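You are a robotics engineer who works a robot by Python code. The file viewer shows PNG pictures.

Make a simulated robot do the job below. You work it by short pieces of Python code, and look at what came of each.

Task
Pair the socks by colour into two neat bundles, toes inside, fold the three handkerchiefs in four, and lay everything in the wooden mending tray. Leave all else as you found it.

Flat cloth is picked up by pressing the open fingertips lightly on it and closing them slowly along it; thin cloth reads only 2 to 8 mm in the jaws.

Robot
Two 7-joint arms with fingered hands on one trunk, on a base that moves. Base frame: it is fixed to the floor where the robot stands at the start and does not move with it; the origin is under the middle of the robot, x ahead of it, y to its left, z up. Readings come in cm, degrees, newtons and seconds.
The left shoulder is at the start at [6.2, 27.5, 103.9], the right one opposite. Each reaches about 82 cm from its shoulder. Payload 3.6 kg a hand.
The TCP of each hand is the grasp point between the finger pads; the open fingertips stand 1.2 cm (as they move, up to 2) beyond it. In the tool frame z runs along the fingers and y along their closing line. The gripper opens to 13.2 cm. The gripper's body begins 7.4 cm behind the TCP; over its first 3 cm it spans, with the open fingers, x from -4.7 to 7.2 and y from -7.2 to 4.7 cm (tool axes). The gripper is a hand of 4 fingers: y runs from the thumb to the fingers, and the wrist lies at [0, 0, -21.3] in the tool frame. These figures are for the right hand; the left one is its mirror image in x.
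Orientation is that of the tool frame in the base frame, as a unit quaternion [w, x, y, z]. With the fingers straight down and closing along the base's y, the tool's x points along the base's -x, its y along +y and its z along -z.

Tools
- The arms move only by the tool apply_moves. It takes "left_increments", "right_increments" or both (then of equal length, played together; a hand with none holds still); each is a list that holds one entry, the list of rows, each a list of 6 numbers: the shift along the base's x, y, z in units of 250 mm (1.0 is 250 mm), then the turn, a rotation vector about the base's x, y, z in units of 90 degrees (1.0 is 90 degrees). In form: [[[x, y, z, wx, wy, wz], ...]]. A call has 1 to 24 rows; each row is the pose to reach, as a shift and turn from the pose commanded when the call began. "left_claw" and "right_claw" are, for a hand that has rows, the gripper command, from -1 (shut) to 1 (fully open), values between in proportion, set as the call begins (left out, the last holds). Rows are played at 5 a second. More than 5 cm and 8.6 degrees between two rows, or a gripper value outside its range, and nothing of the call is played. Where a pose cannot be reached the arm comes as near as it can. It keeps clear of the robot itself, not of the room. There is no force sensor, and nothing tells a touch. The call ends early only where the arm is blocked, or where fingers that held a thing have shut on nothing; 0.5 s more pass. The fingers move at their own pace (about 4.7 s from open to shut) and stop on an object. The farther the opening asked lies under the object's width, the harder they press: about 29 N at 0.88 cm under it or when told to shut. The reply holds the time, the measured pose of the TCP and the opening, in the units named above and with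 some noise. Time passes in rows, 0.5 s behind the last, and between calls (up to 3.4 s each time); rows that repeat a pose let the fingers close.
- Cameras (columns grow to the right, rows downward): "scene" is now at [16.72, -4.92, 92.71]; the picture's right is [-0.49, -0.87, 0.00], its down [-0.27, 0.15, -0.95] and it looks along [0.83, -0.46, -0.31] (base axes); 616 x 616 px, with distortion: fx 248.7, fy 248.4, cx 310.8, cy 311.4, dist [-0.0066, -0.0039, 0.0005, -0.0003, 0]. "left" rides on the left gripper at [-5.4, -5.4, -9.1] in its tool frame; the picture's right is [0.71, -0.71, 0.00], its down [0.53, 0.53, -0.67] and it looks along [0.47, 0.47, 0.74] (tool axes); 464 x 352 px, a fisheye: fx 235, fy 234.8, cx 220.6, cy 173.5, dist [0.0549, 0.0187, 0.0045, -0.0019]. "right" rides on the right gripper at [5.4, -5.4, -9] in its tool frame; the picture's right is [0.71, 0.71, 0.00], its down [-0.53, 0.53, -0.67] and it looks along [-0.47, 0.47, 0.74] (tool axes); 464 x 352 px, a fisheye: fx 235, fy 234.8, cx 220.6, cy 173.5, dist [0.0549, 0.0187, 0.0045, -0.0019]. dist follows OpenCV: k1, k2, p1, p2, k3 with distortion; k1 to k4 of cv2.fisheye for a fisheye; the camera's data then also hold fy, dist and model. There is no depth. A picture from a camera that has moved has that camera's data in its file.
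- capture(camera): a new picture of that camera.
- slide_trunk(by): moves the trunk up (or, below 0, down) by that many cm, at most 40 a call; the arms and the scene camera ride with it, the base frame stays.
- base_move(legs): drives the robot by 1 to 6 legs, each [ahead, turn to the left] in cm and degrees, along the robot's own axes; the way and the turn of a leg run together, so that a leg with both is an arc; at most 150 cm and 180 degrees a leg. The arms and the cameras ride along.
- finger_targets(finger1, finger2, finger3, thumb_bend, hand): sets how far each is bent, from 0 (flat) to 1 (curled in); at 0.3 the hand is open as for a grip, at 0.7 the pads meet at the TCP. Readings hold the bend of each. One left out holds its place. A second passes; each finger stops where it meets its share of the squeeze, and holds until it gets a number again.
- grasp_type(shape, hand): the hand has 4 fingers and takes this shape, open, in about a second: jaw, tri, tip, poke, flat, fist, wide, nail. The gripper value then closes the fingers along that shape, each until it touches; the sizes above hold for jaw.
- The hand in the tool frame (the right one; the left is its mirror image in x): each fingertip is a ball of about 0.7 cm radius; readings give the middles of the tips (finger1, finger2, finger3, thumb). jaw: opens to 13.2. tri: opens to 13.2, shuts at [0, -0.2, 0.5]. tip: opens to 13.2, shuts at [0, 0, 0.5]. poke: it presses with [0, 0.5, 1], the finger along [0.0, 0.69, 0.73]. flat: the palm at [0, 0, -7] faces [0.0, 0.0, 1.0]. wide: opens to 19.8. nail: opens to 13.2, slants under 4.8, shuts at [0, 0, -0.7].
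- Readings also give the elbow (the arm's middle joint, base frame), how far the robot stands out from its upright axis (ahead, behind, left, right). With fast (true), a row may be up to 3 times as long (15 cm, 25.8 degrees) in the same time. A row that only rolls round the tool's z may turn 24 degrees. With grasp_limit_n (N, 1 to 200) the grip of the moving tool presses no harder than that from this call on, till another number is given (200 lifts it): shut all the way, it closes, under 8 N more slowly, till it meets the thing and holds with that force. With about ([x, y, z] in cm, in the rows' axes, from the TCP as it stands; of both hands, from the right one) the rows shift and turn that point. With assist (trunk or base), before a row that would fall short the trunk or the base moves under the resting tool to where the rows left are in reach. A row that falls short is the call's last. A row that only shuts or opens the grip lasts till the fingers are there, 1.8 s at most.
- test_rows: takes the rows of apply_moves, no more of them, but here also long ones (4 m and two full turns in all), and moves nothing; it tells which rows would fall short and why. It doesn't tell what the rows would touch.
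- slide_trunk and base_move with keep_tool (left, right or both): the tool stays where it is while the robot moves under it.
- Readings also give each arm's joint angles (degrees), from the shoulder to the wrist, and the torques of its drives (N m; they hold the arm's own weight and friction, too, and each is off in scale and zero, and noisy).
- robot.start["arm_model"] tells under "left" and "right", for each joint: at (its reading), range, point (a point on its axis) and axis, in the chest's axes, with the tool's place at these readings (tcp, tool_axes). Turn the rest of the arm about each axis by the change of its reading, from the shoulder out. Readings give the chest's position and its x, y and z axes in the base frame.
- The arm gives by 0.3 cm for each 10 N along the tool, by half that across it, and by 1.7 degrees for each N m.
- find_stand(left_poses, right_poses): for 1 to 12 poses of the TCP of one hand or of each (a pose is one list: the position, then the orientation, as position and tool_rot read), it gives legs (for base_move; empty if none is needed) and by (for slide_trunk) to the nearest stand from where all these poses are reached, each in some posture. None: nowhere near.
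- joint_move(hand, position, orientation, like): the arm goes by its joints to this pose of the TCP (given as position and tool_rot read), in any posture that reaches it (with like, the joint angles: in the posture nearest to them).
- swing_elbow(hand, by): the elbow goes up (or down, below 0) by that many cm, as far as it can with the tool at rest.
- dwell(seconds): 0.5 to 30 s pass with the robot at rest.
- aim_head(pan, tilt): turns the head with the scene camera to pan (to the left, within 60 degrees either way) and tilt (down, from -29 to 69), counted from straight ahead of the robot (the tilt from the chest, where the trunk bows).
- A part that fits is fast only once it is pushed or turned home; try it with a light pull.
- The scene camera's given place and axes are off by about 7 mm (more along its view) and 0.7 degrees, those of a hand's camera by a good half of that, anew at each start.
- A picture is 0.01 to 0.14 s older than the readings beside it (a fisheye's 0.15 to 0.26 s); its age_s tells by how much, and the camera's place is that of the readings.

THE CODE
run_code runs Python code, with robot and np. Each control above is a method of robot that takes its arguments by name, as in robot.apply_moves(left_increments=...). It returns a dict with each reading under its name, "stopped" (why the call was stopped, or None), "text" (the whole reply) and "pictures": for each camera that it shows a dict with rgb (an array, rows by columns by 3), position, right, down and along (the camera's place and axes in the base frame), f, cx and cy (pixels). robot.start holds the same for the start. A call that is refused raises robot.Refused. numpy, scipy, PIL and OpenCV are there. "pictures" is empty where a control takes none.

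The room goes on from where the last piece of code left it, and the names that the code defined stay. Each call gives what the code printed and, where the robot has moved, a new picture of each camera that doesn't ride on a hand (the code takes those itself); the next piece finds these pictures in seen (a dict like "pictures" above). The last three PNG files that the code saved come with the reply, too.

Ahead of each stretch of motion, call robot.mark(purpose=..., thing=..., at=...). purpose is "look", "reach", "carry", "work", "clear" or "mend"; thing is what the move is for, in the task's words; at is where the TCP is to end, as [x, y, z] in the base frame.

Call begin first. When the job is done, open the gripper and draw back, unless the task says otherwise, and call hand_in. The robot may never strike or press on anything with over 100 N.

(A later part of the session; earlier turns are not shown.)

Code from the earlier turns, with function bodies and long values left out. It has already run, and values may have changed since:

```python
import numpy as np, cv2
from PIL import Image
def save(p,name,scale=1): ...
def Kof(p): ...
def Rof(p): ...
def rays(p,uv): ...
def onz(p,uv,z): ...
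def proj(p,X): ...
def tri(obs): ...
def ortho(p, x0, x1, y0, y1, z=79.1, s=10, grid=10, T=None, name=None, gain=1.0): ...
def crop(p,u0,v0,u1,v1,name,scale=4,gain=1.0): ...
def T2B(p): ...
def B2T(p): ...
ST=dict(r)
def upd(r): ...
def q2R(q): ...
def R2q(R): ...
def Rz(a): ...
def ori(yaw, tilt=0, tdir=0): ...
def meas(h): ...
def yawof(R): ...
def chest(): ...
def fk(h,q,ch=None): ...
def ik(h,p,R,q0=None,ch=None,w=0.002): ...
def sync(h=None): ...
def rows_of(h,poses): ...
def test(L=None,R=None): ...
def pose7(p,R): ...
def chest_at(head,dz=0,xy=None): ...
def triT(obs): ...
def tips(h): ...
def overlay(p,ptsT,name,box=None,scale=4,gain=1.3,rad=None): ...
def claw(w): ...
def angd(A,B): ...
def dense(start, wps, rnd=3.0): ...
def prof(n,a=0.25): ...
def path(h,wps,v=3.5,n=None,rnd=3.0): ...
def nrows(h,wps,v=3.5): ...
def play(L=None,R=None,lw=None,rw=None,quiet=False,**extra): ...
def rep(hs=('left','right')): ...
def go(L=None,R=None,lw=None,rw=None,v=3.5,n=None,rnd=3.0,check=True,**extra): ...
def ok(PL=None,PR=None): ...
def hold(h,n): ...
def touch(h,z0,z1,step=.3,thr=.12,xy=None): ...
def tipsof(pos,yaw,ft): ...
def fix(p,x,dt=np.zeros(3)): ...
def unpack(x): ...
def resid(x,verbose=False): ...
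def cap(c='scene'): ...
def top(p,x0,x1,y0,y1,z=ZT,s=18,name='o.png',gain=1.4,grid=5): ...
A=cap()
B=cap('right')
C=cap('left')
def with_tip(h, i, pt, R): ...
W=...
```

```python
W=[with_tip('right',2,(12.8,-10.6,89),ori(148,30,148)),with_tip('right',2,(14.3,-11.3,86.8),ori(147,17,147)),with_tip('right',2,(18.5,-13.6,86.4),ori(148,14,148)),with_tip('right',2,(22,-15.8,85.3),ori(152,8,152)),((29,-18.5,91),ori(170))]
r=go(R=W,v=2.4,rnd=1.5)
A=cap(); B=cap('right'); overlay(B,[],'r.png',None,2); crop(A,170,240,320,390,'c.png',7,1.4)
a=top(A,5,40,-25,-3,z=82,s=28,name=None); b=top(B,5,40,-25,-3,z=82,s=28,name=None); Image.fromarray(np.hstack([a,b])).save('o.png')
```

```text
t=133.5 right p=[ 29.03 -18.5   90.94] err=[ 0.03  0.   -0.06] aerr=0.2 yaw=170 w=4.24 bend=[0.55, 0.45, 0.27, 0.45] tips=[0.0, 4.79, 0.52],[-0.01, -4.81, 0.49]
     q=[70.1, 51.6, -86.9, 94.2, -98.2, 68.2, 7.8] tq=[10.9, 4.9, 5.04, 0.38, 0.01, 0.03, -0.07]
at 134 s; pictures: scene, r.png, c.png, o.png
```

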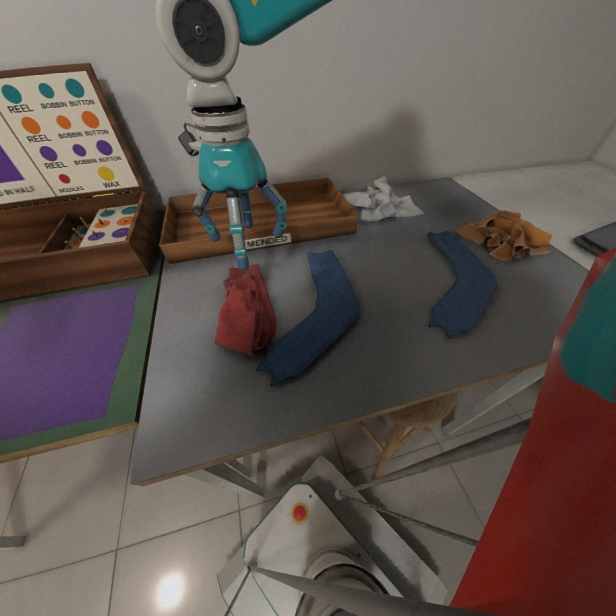

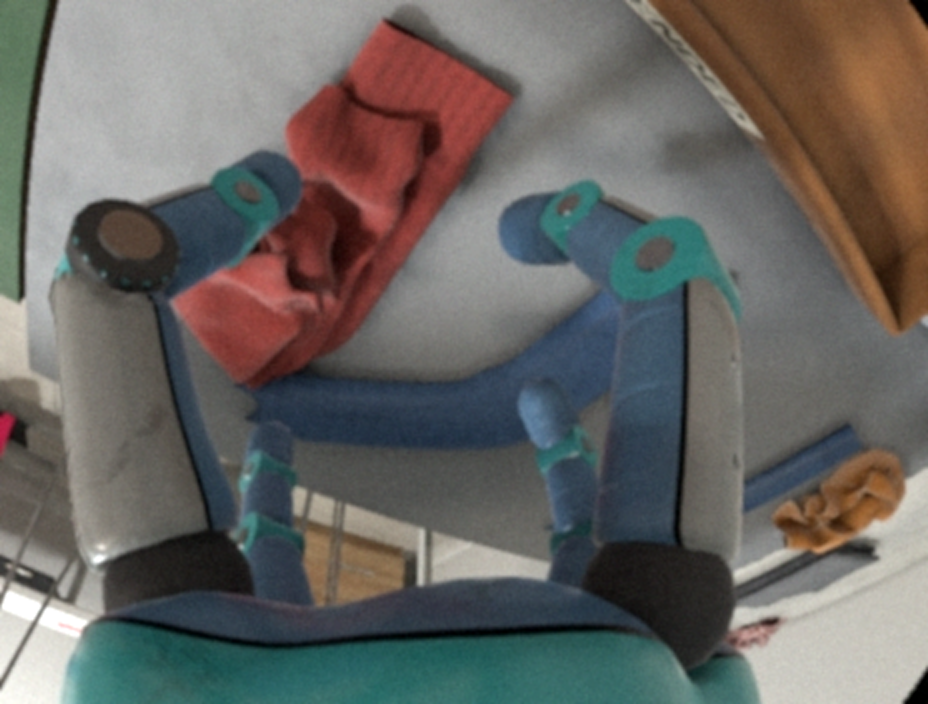

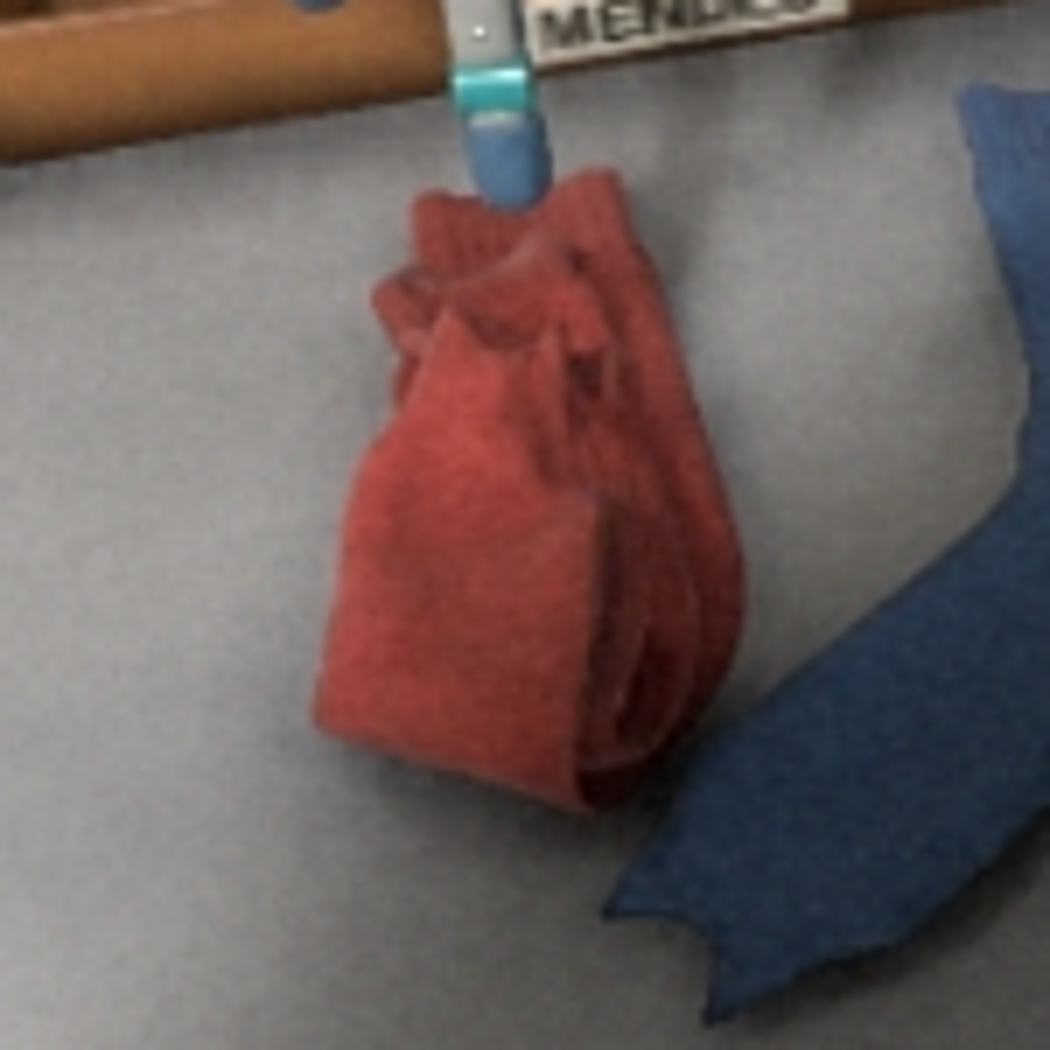

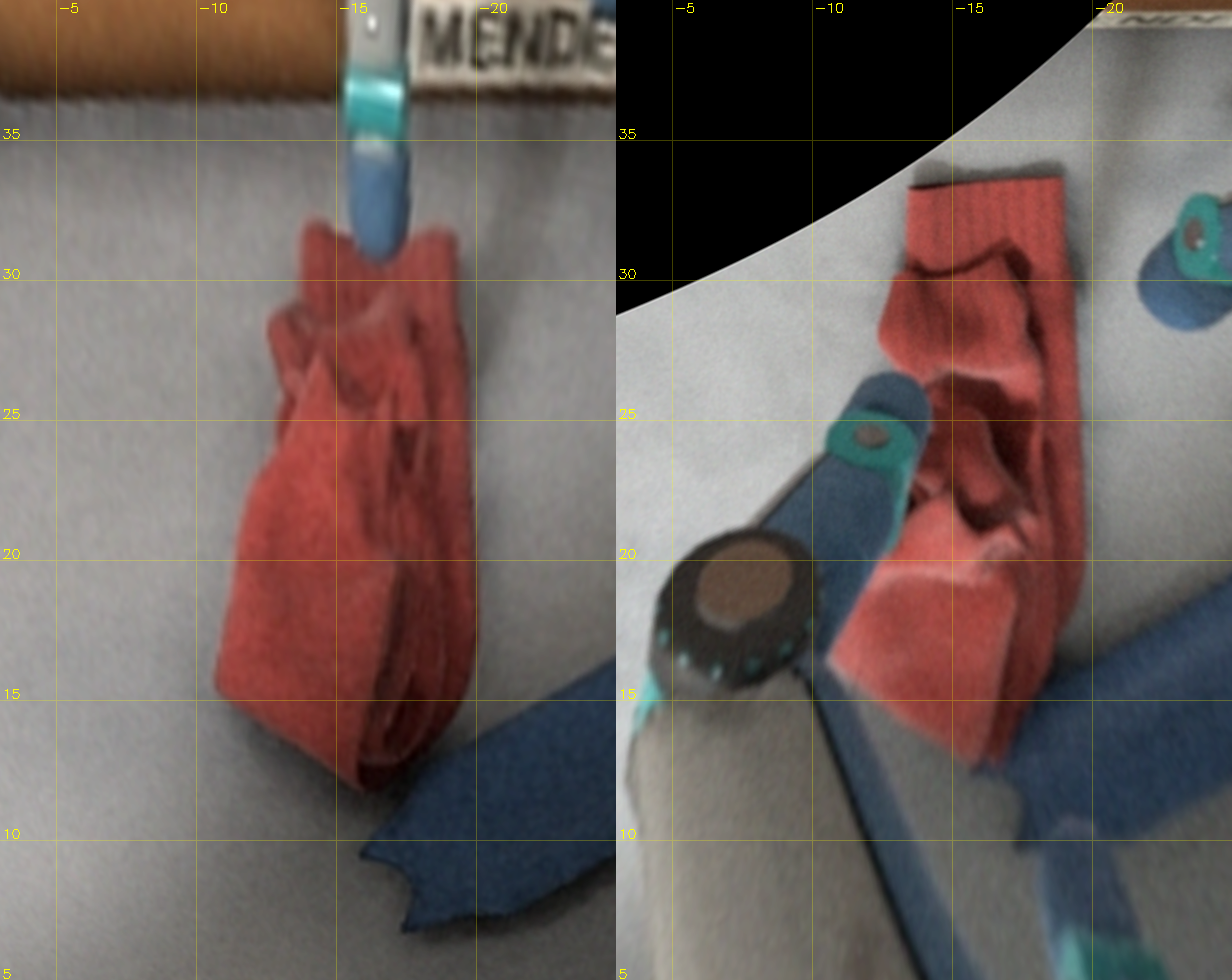

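```python
def fing(h,f1=None,f2=None,f3=None,th=None,quiet=False):
    kw={k:float(v) for k,v in dict(finger1=f1,finger2=f2,finger3=f3,thumb_bend=th).items() if v is not None}
    r=upd(robot.finger_targets(hand=h,**kw))
    if r['stopped']: print('!!',r['stopped'])
    if not quiet: print(h,ST[h+'_bend'],ST[h+'_fingertips'])
    return r
robot.mark(purpose='reach',thing='red socks (cuffs)',at=list(T2B([30.7,-15.9,81.2])))
fing('right',f3=0.0,f1=0.56)
Rg=ori(182,2,180)
r=go(R=[((30.6,-15.9,87),Rg),((30.6,-15.9,81.3),Rg)],v=2.5)
A=cap(); B=cap('right'); overlay(B,[],'r.png',None,2); overlay(A,tips('right'),'c.png',(170,200,320,370),6,rad=.7); print(ST['right_fingertips'])
```

```text
right [0.56, 0.45, 0.02, 0.44] [[3.0, 0.07, 0.5], [0.0, 4.79, 0.52], [-9.84, -0.01, -0.99], [-0.01, -4.81, 0.49]]
t=136.3 right p=[ 30.7  -15.95  81.54] err=[ 0.1  -0.05  0.24] aerr=0.3 yaw=-178 w=4.12 bend=[0.57, 0.45, 0.0, 0.44] tips=[0.0, 4.79, 0.52],[-0.01, -4.81, 0.49]
     q=[63.5, 38.0, -88.5, 71.3, -98.0, 61.7, -14.6] tq=[9.3, 3.35, 3.11, 1.17, 0.25, -0.36, 0.03]
[[2.93, 0.08, 0.33], [0.0, 4.79, 0.52], [-9.79, -0.01, -1.26], [-0.01, -4.81, 0.49]]
at 137 s; pictures: scene, r.png, c.png
```

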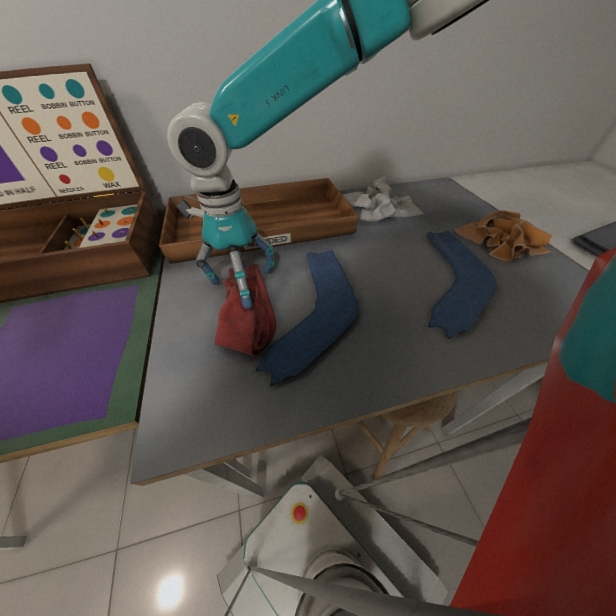

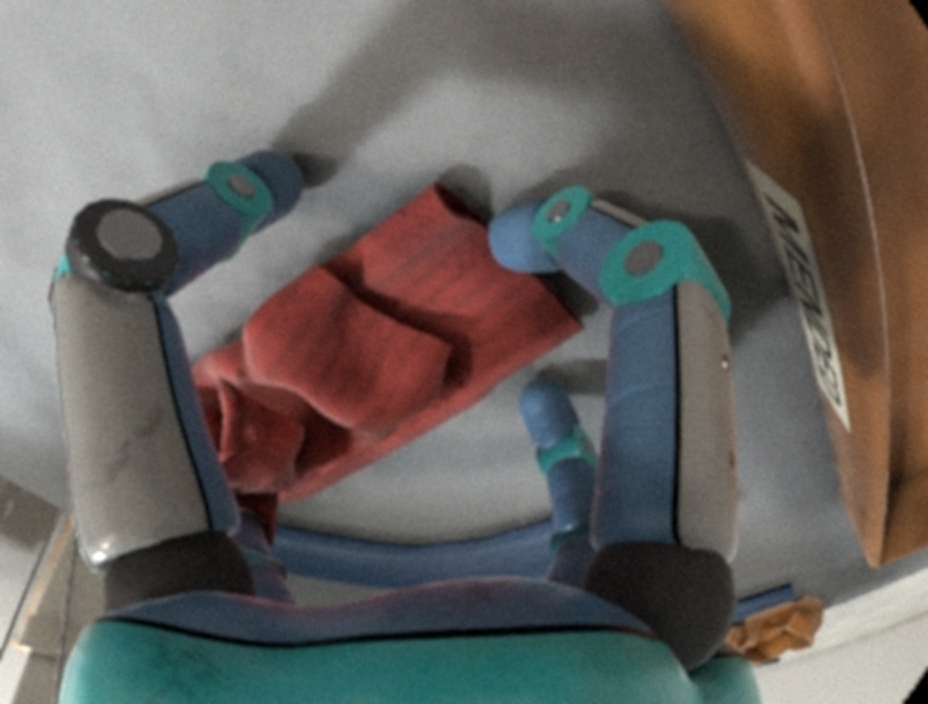

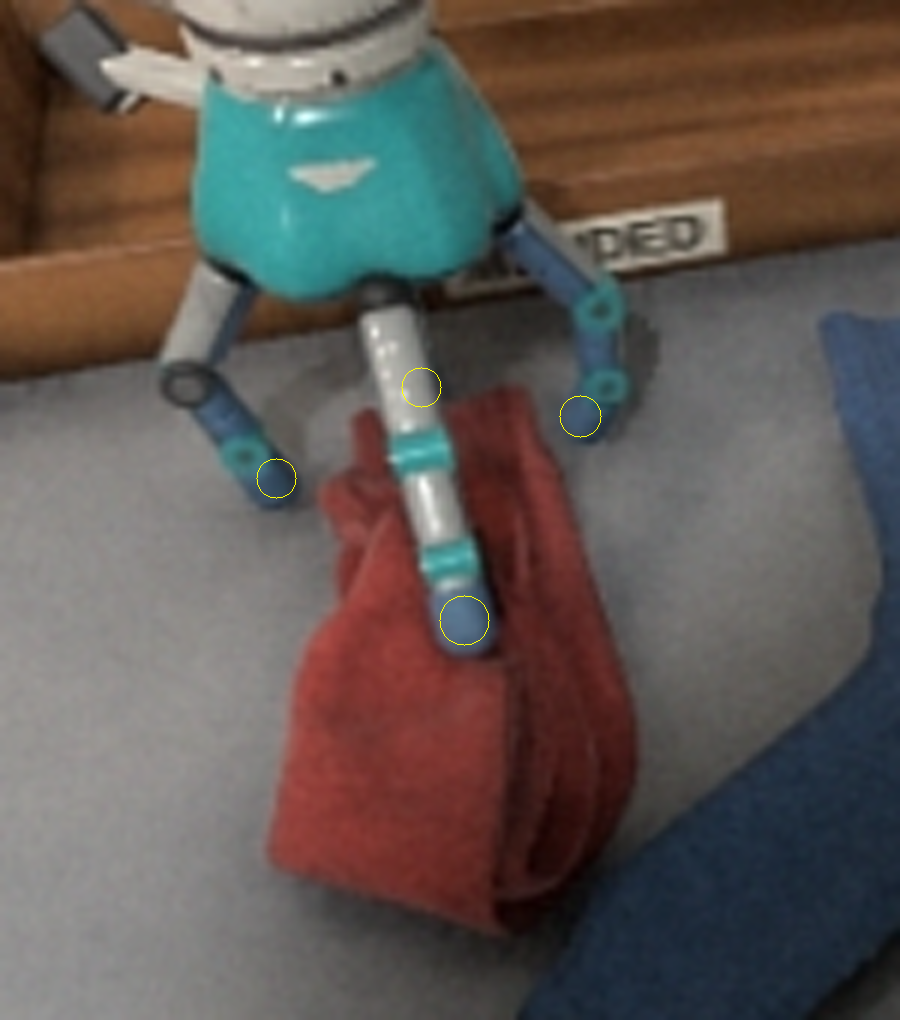

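```python
robot.mark(purpose='work',thing='red socks (fold the cuffs over)',at=list(T2B([17,-14.5,87.5])))
fing('right',f1=0.52,f2=0.78,th=0.78)
r=play(R=hold('right',3))
B=cap('right'); overlay(B,[],'r0.png',None,2)
r=go(R=[((29.5,-15.9,86.5),ori(180,10,0))],v=2)
A=cap(); B=cap('right'); overlay(B,[],'r.png',None,2); overlay(A,[],'c.png',(170,200,320,370),6)
```

```text
right [0.52, 0.58, 0.0, 0.78] [[3.59, 0.02, 0.69], [-0.05, 2.56, 0.55], [-9.79, -0.01, -1.26], [0.0, 0.5, -0.32]]
t=139.4 right p=[ 30.56 -15.78  81.64] err=[-0.04  0.12  0.34] aerr=0.5 yaw=-178 w=2.4 bend=[0.51, 0.63, 0.0, 0.78] tips=[-0.08, 1.89, 0.38],[-0.02, 0.35, -0.2]
     q=[63.6, 38.2, -88.6, 71.9, -98.4, 61.4, -14.1] tq=[9.24, 4.42, 2.94, 0.12, -0.08, -0.24, 0.06]
t=140.8 right p=[ 29.47 -15.89  86.46] err=[-0.03  0.01 -0.04] aerr=0.1 yaw=180 w=2.2 bend=[0.52, 0.63, 0.0, 0.78] tips=[-0.08, 1.89, 0.38],[-0.02, 0.35, -0.2]
     q=[68.6, 44.1, -91.5, 91.5, -113.4, 64.7, 8.6] tq=[11.31, 4.74, 4.76, 0.73, -0.08, 0.08, 0.06]
at 141 s; pictures: scene, r0.png, r.png, c.png
```

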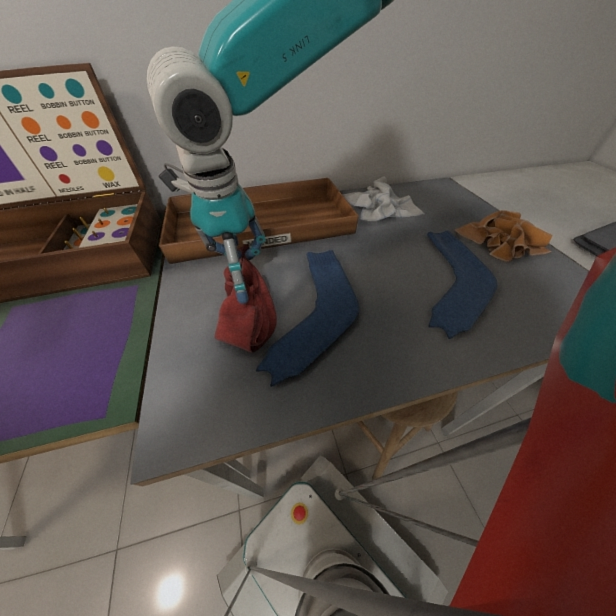

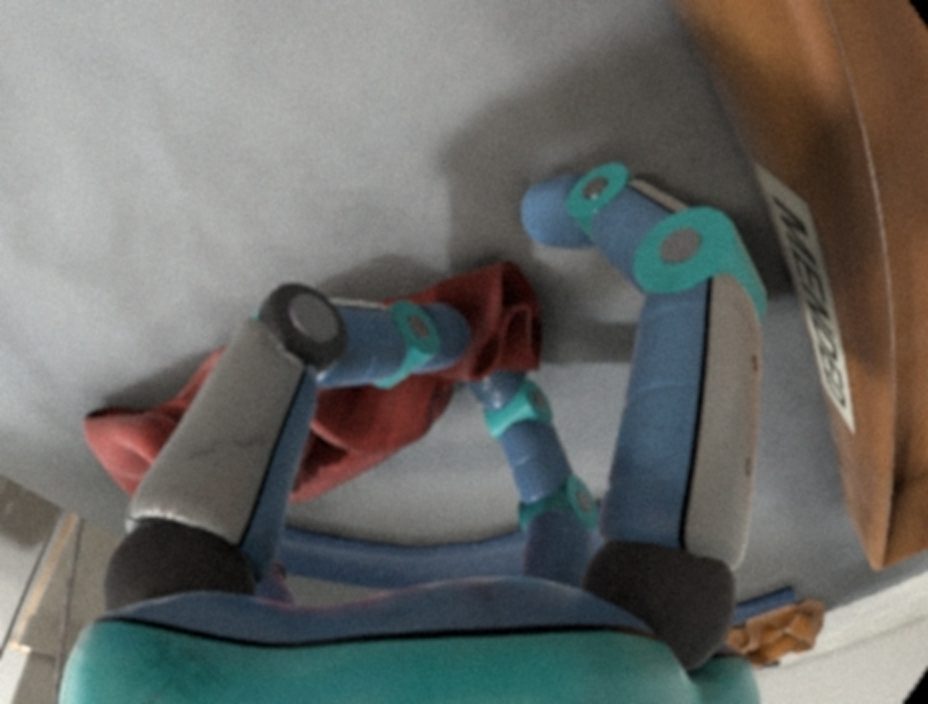

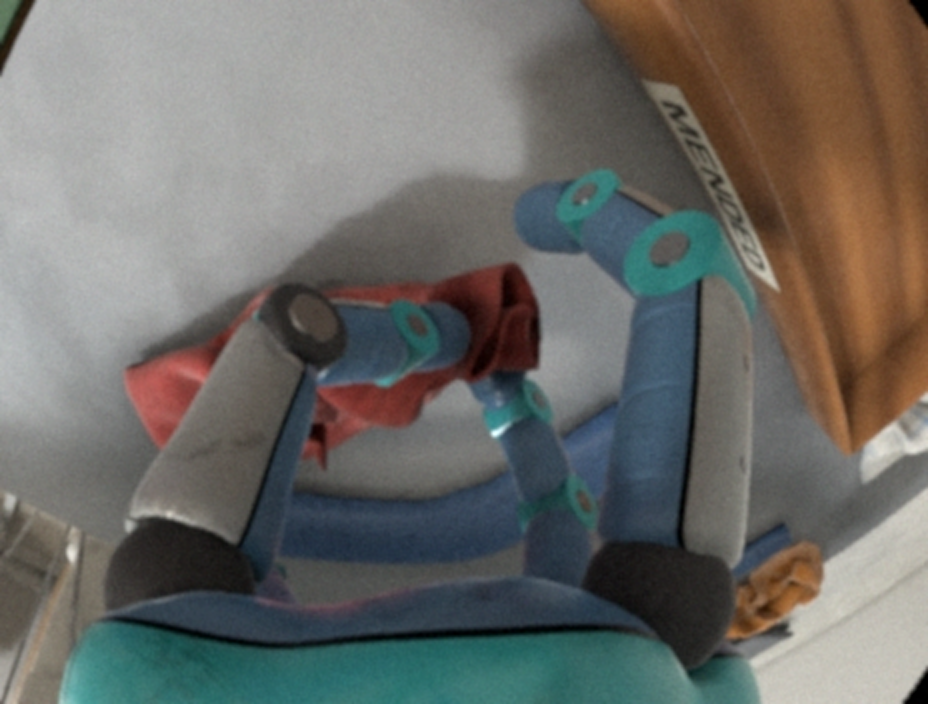

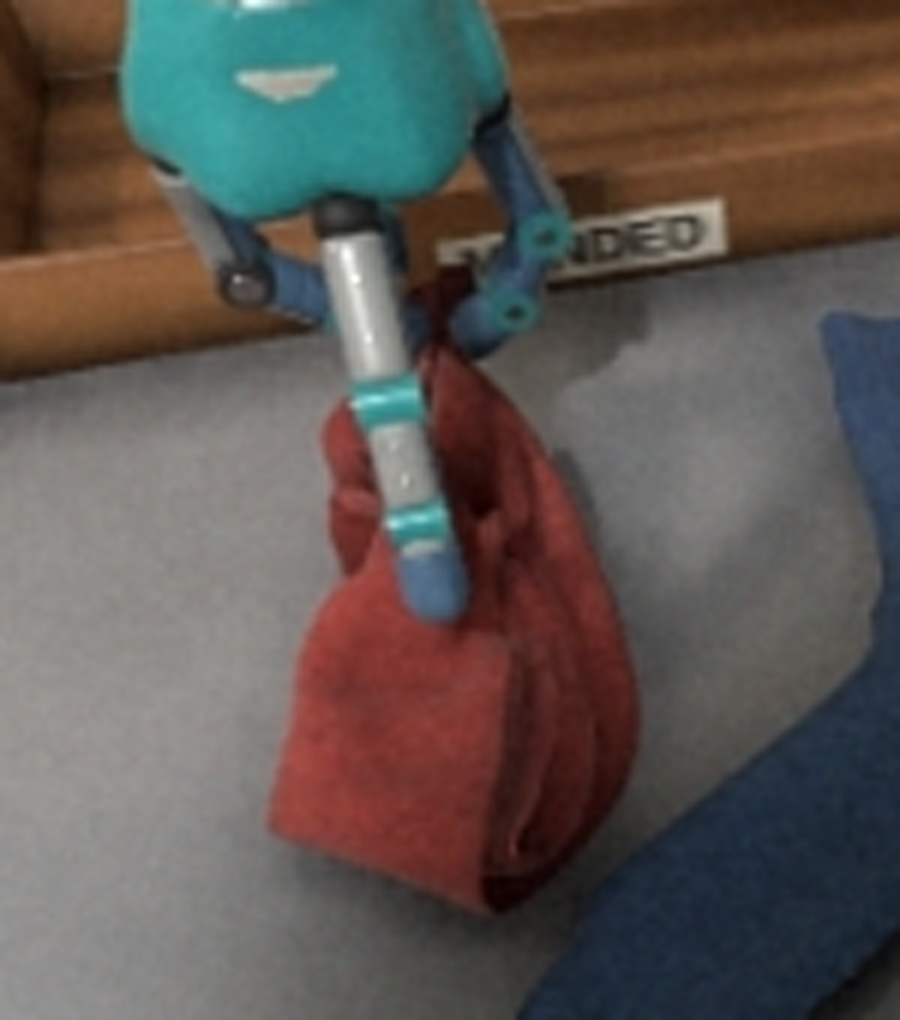

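```python
r=go(R=[((27,-15.6,88.2),ori(178,13,-3)),((23,-14.9,89),ori(175,23,-6)),((19,-14,88.6),ori(172,35,-9)),((17,-13.6,88),ori(170,41,-10))],v=2.2)
A=cap(); B=cap('right'); overlay(B,[],'r.png',None,2); overlay(A,[],'c.png',(150,220,330,410),5); C=cap('left'); crop(C,215,130,320,290,'c2.png',6,1.3)
```

```text
t=144.0 right p=[ 17.01 -13.61  88.05] err=[ 0.01 -0.01  0.05] aerr=0.2 yaw=170 w=2.2 bend=[0.52, 0.63, 0.0, 0.78] tips=[-0.08, 1.89, 0.38],[-0.02, 0.35, -0.2]
     q=[72.5, 20.4, -104.9, 107.2, -137.7, 100.8, 62.0] tq=[9.89, 2.05, 3.99, 1.19, -0.19, 0.58, -0.02]
at 145 s; pictures: scene, r.png, c.png, c2.png
```

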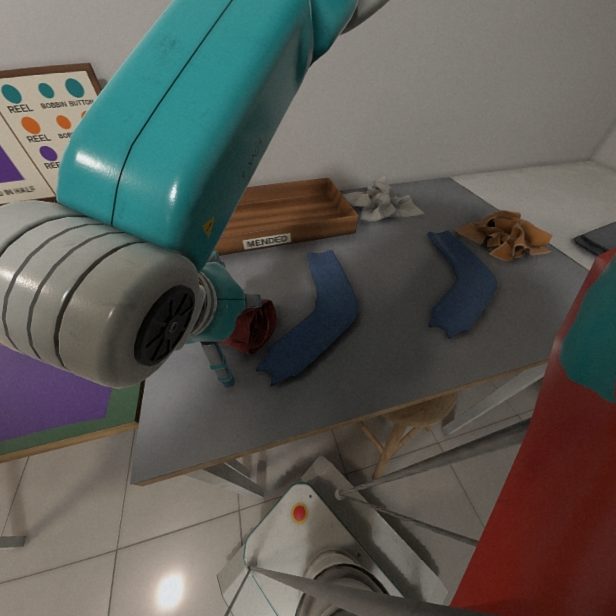

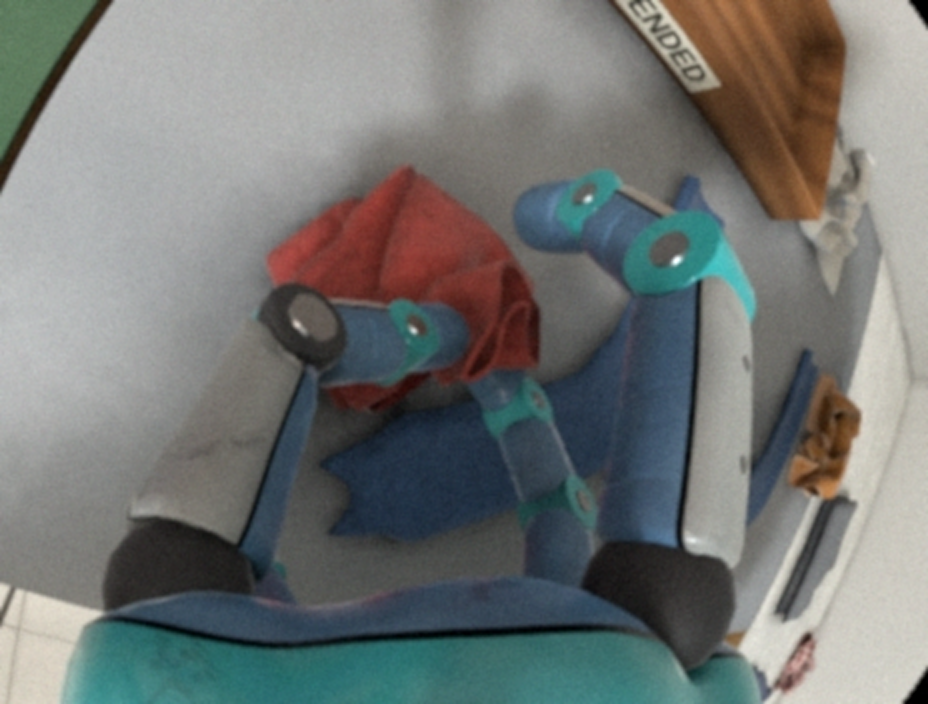

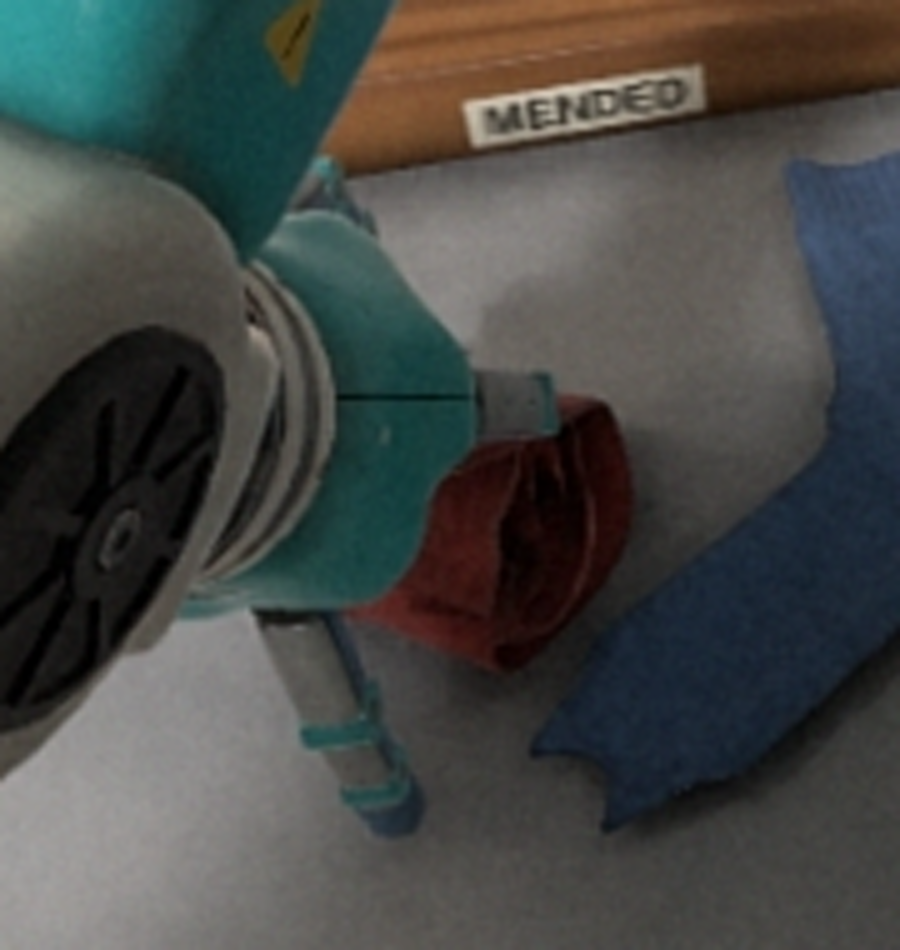

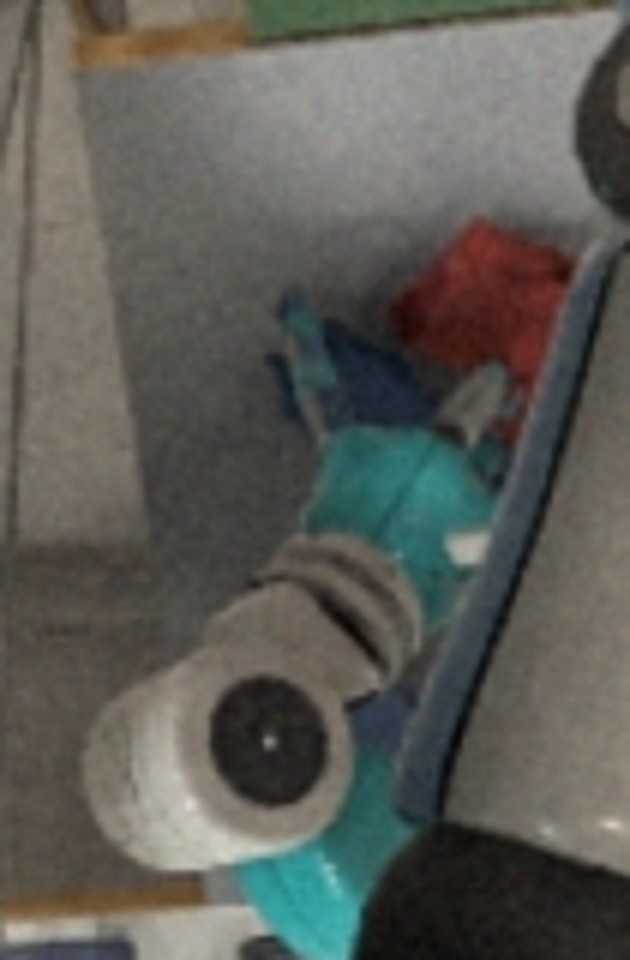

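```python
r=go(R=[((15.9,-13.4,87),ori(170,41,-10))],v=1.2)
fing('right',f2=0.47,th=0.5)
B=cap('right'); overlay(B,[],'r0.png',None,2)
W=[with_tip('right',0,(18,-14.6,88),ori(170,25,-10)),with_tip('right',0,(15.3,-14.1,86.6),ori(170,15,-10)),with_tip('right',0,(13,-13.6,85.3),ori(170,12,-10)),((10,-12.5,92),ori(165))]
r=go(R=W,v=2.0,rnd=1.2)
A=cap(); B=cap('right'); overlay(B,[],'r.png',None,2); overlay(A,[],'c.png',(150,220,330,410),5)
```

```text
t=145.5 right p=[ 15.9  -13.43  86.98] err=[-0.   -0.03 -0.02] aerr=0.2 yaw=170 w=2.2 bend=[0.52, 0.63, 0.0, 0.78] tips=[-0.08, 1.89, 0.38],[-0.02, 0.35, -0.2]
     q=[73.9, 17.4, -108.2, 105.7, -135.9, 99.0, 65.4] tq=[9.62, 2.12, 4.18, 1.47, -0.08, 0.45, 0.04]
right [0.52, 0.47, 0.0, 0.5] [[3.57, 0.01, 0.64], [0.03, 4.53, 0.48], [-9.79, -0.01, -1.26], [-0.02, -3.99, 0.54]]
t=151.2 right p=[ 10.03 -12.51  91.98] err=[ 0.03 -0.01 -0.02] aerr=0.2 yaw=165 w=3.88 bend=[0.52, 0.47, 0.0, 0.5] tips=[0.03, 4.53, 0.48],[-0.02, -3.99, 0.54]
     q=[71.7, 35.6, -87.9, 115.5, -109.4, 77.0, 50.7] tq=[9.82, 2.74, 5.05, 1.03, 0.08, -0.14, -0.03]
at 151 s; pictures: scene, r0.png, r.png, c.png
```

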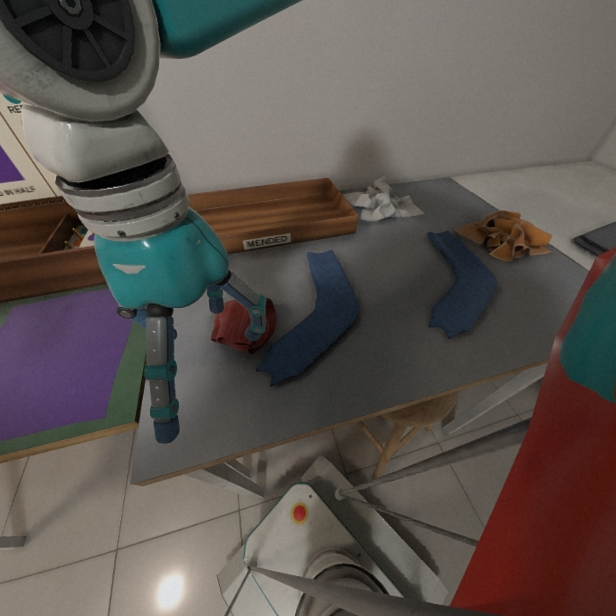

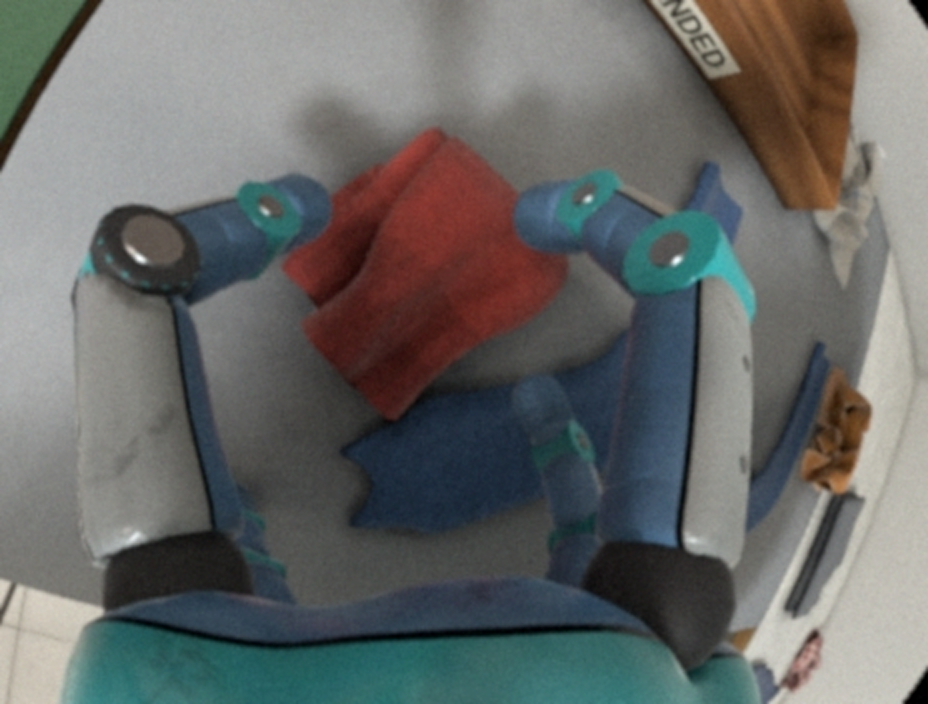

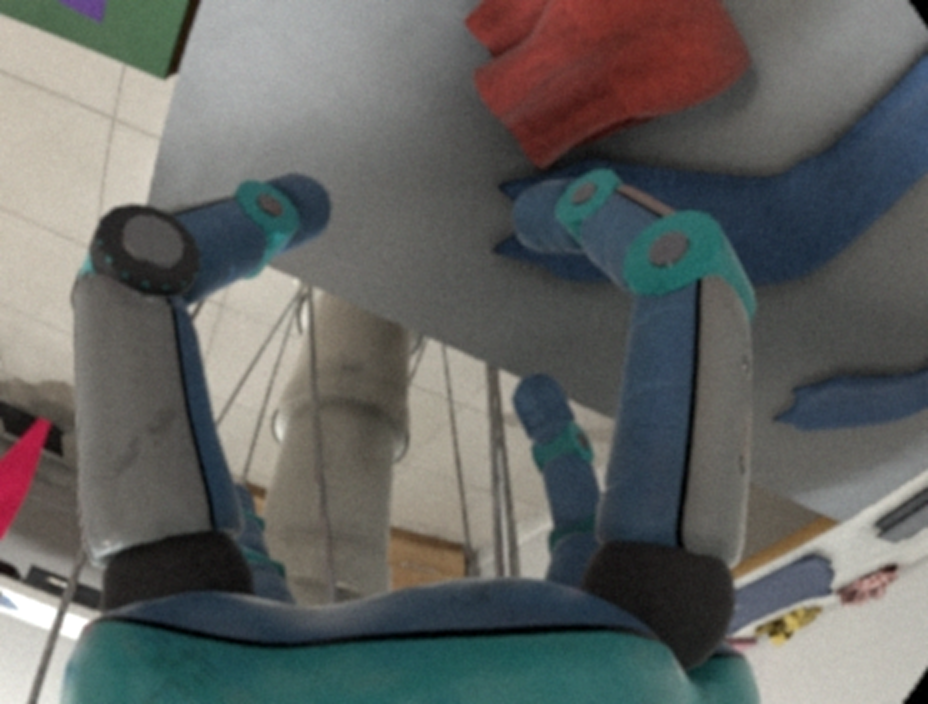

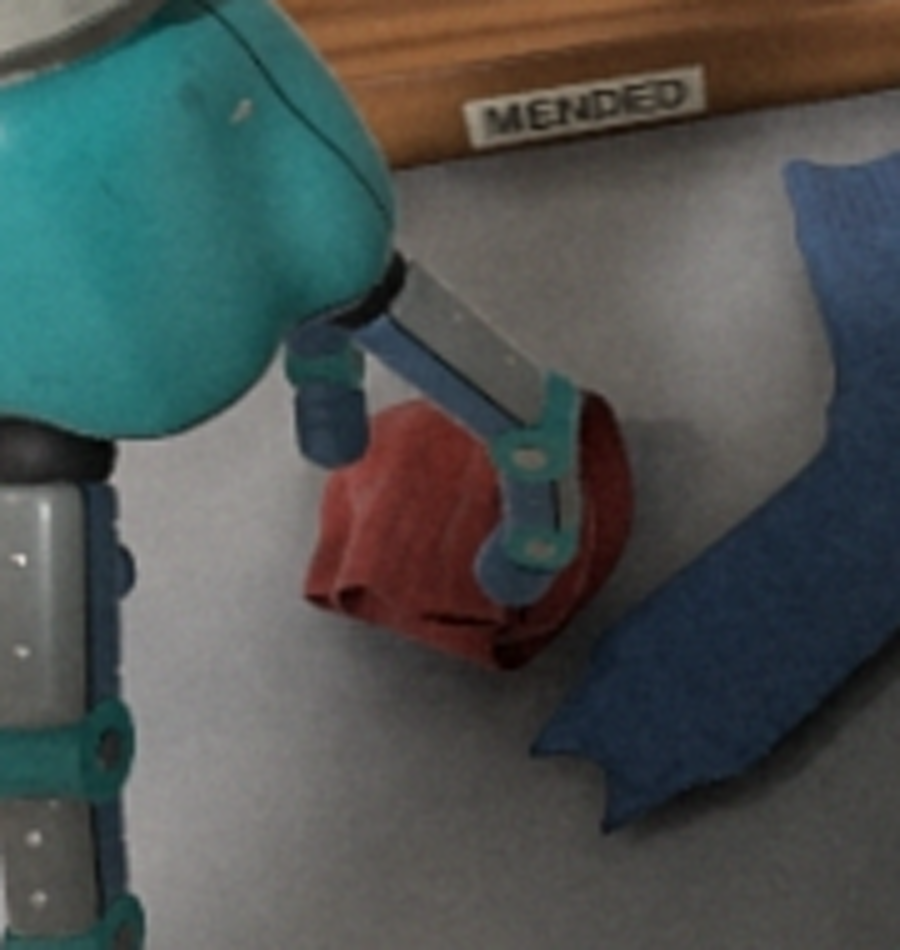

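```python
A_red=A; B_red=B
robot.mark(purpose='look',thing='handkerchiefs',at=list(ST['right_position']))
r=upd(robot.aim_head(pan=38,tilt=30))
SL=cap(); save(SL,'s.png',2)
top(SL,-20,80,-5,150,s=8,grid=10)
crop(B_red,360,250,464,352,'c.png',9,1.3)
```

```text
at 153 s; pictures: scene, s.png, o.png, c.png
```

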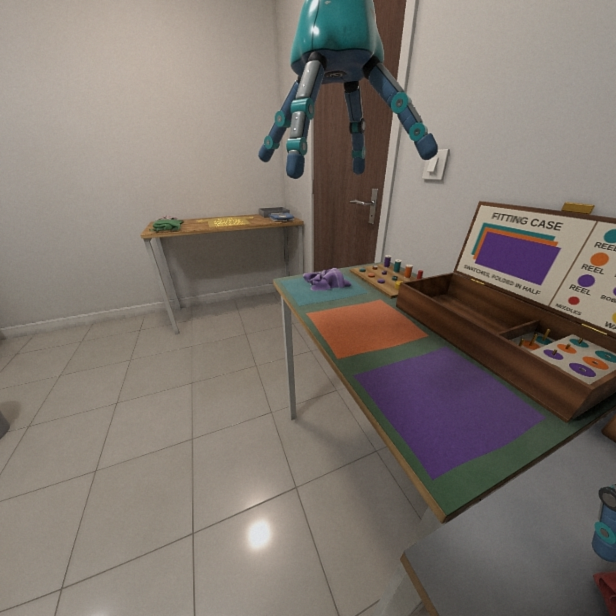

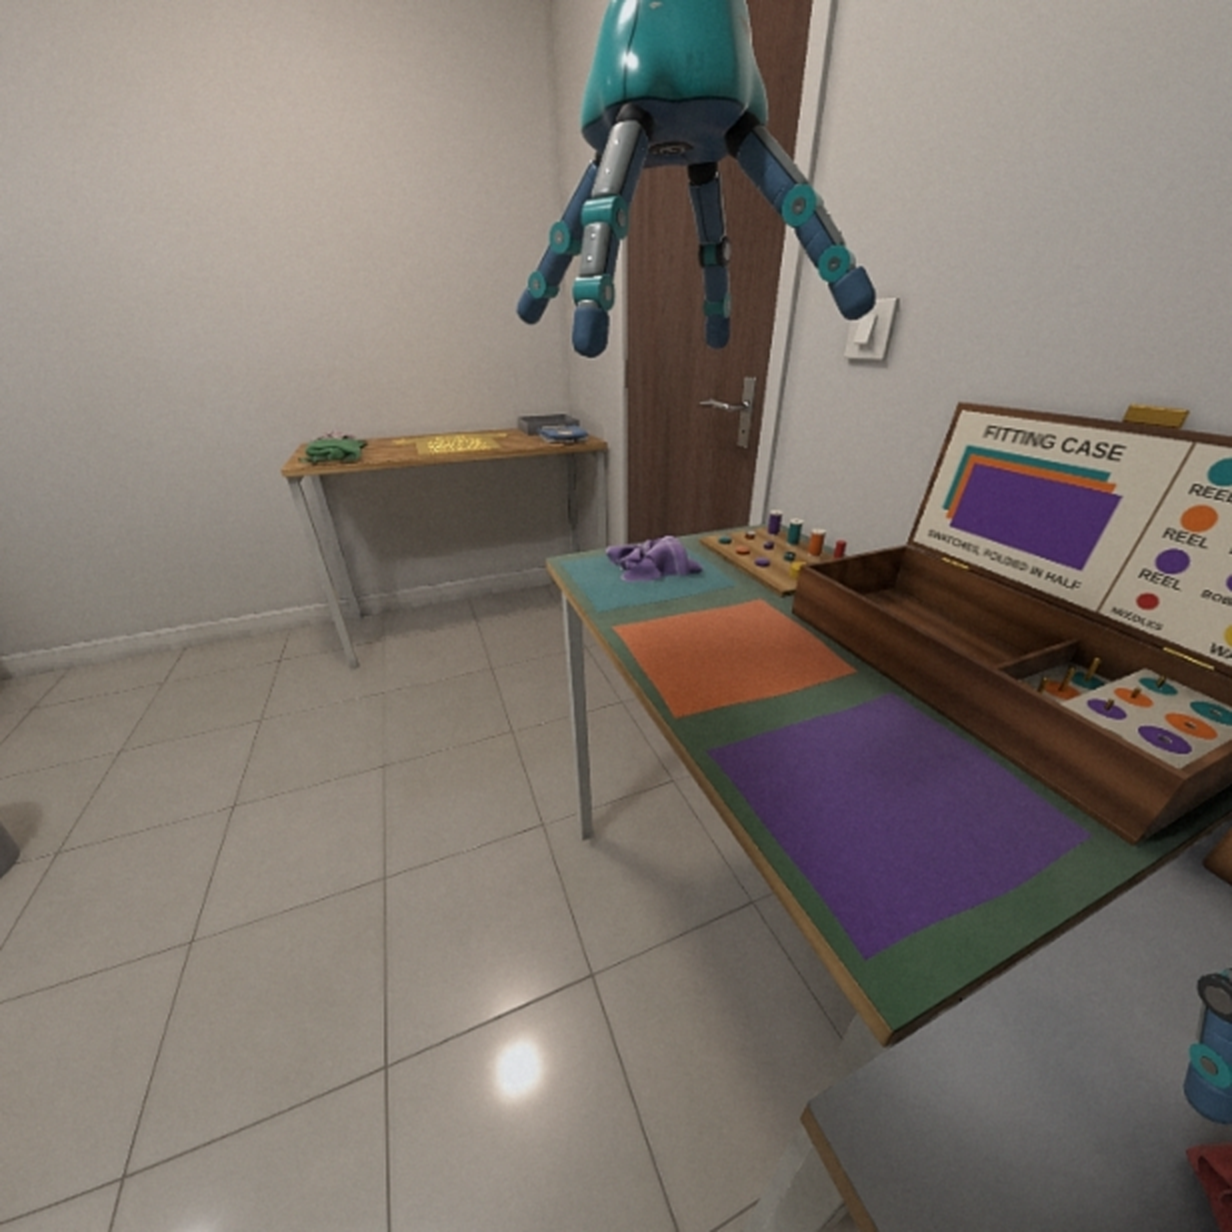

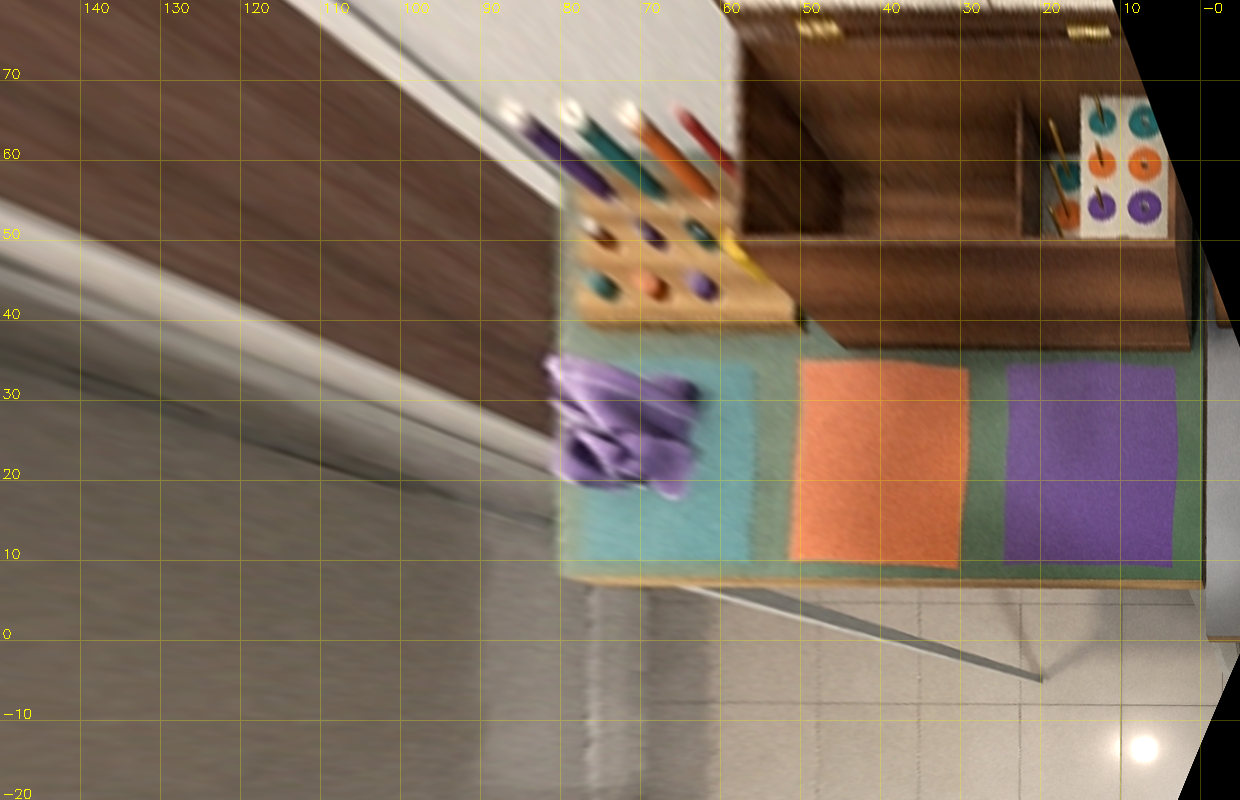

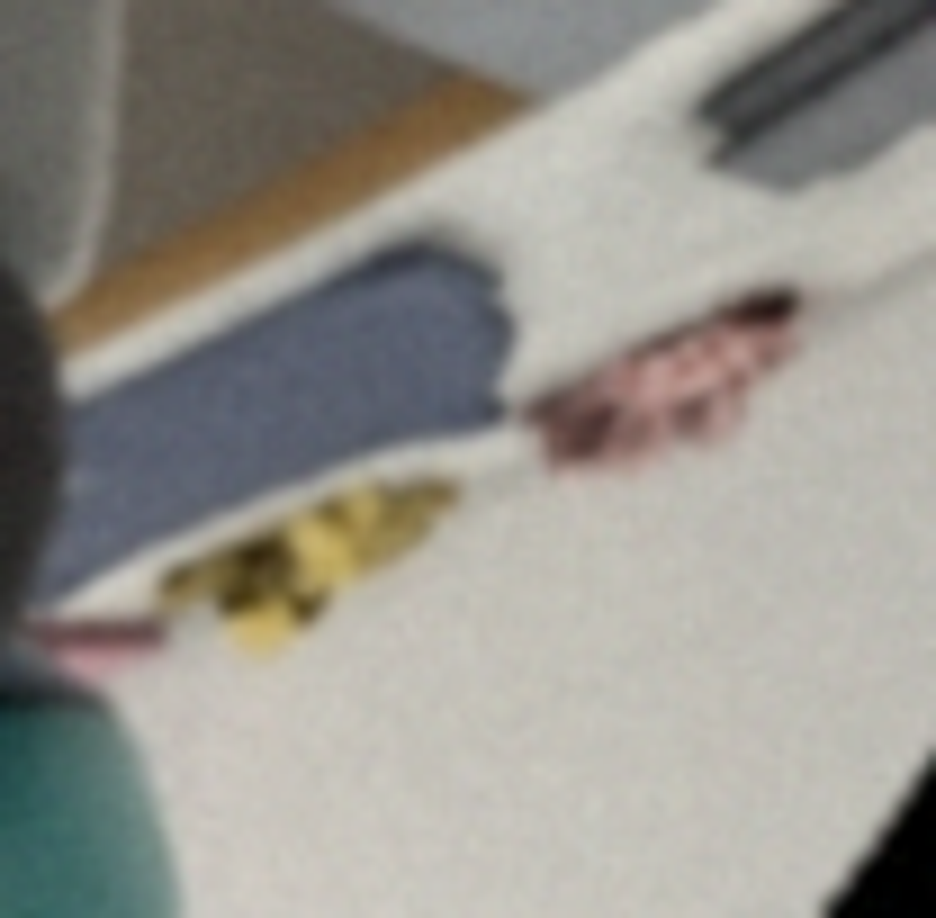

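```python
def capN(c='scene',n=6):
    ps=[cap(c) for _ in range(n)]; q=dict(ps[-1]); q['rgb']=np.mean([p['rgb'].astype(float) for p in ps],0).round().astype(np.uint8); return q
SL=capN()
crop(SL,130,190,320,250,'c.png',8,1.3)
crop(SL,285,250,375,305,'c2.png',12,1.3)
print(B2T(onz(SL,[(176,333)],0)), B2T(onz(SL,[(141,236),(303,222),(209,226),(250,222),(207,219),(245,216)],80)))
top(SL,-90,80,130,300,s=6,grid=10);
```

```text
[[-49.71 190.35   0.  ]] [[-49.36 181.35  80.  ]
 [ 59.82 180.87  80.  ]
 [ -7.96 195.63  80.  ]
 [ 22.38 198.3   80.  ]
 [ -7.7  227.18  80.  ]
 [ 23.82 228.39  80.  ]]
at 153 s; pictures: c.png, c2.png, o.png
```

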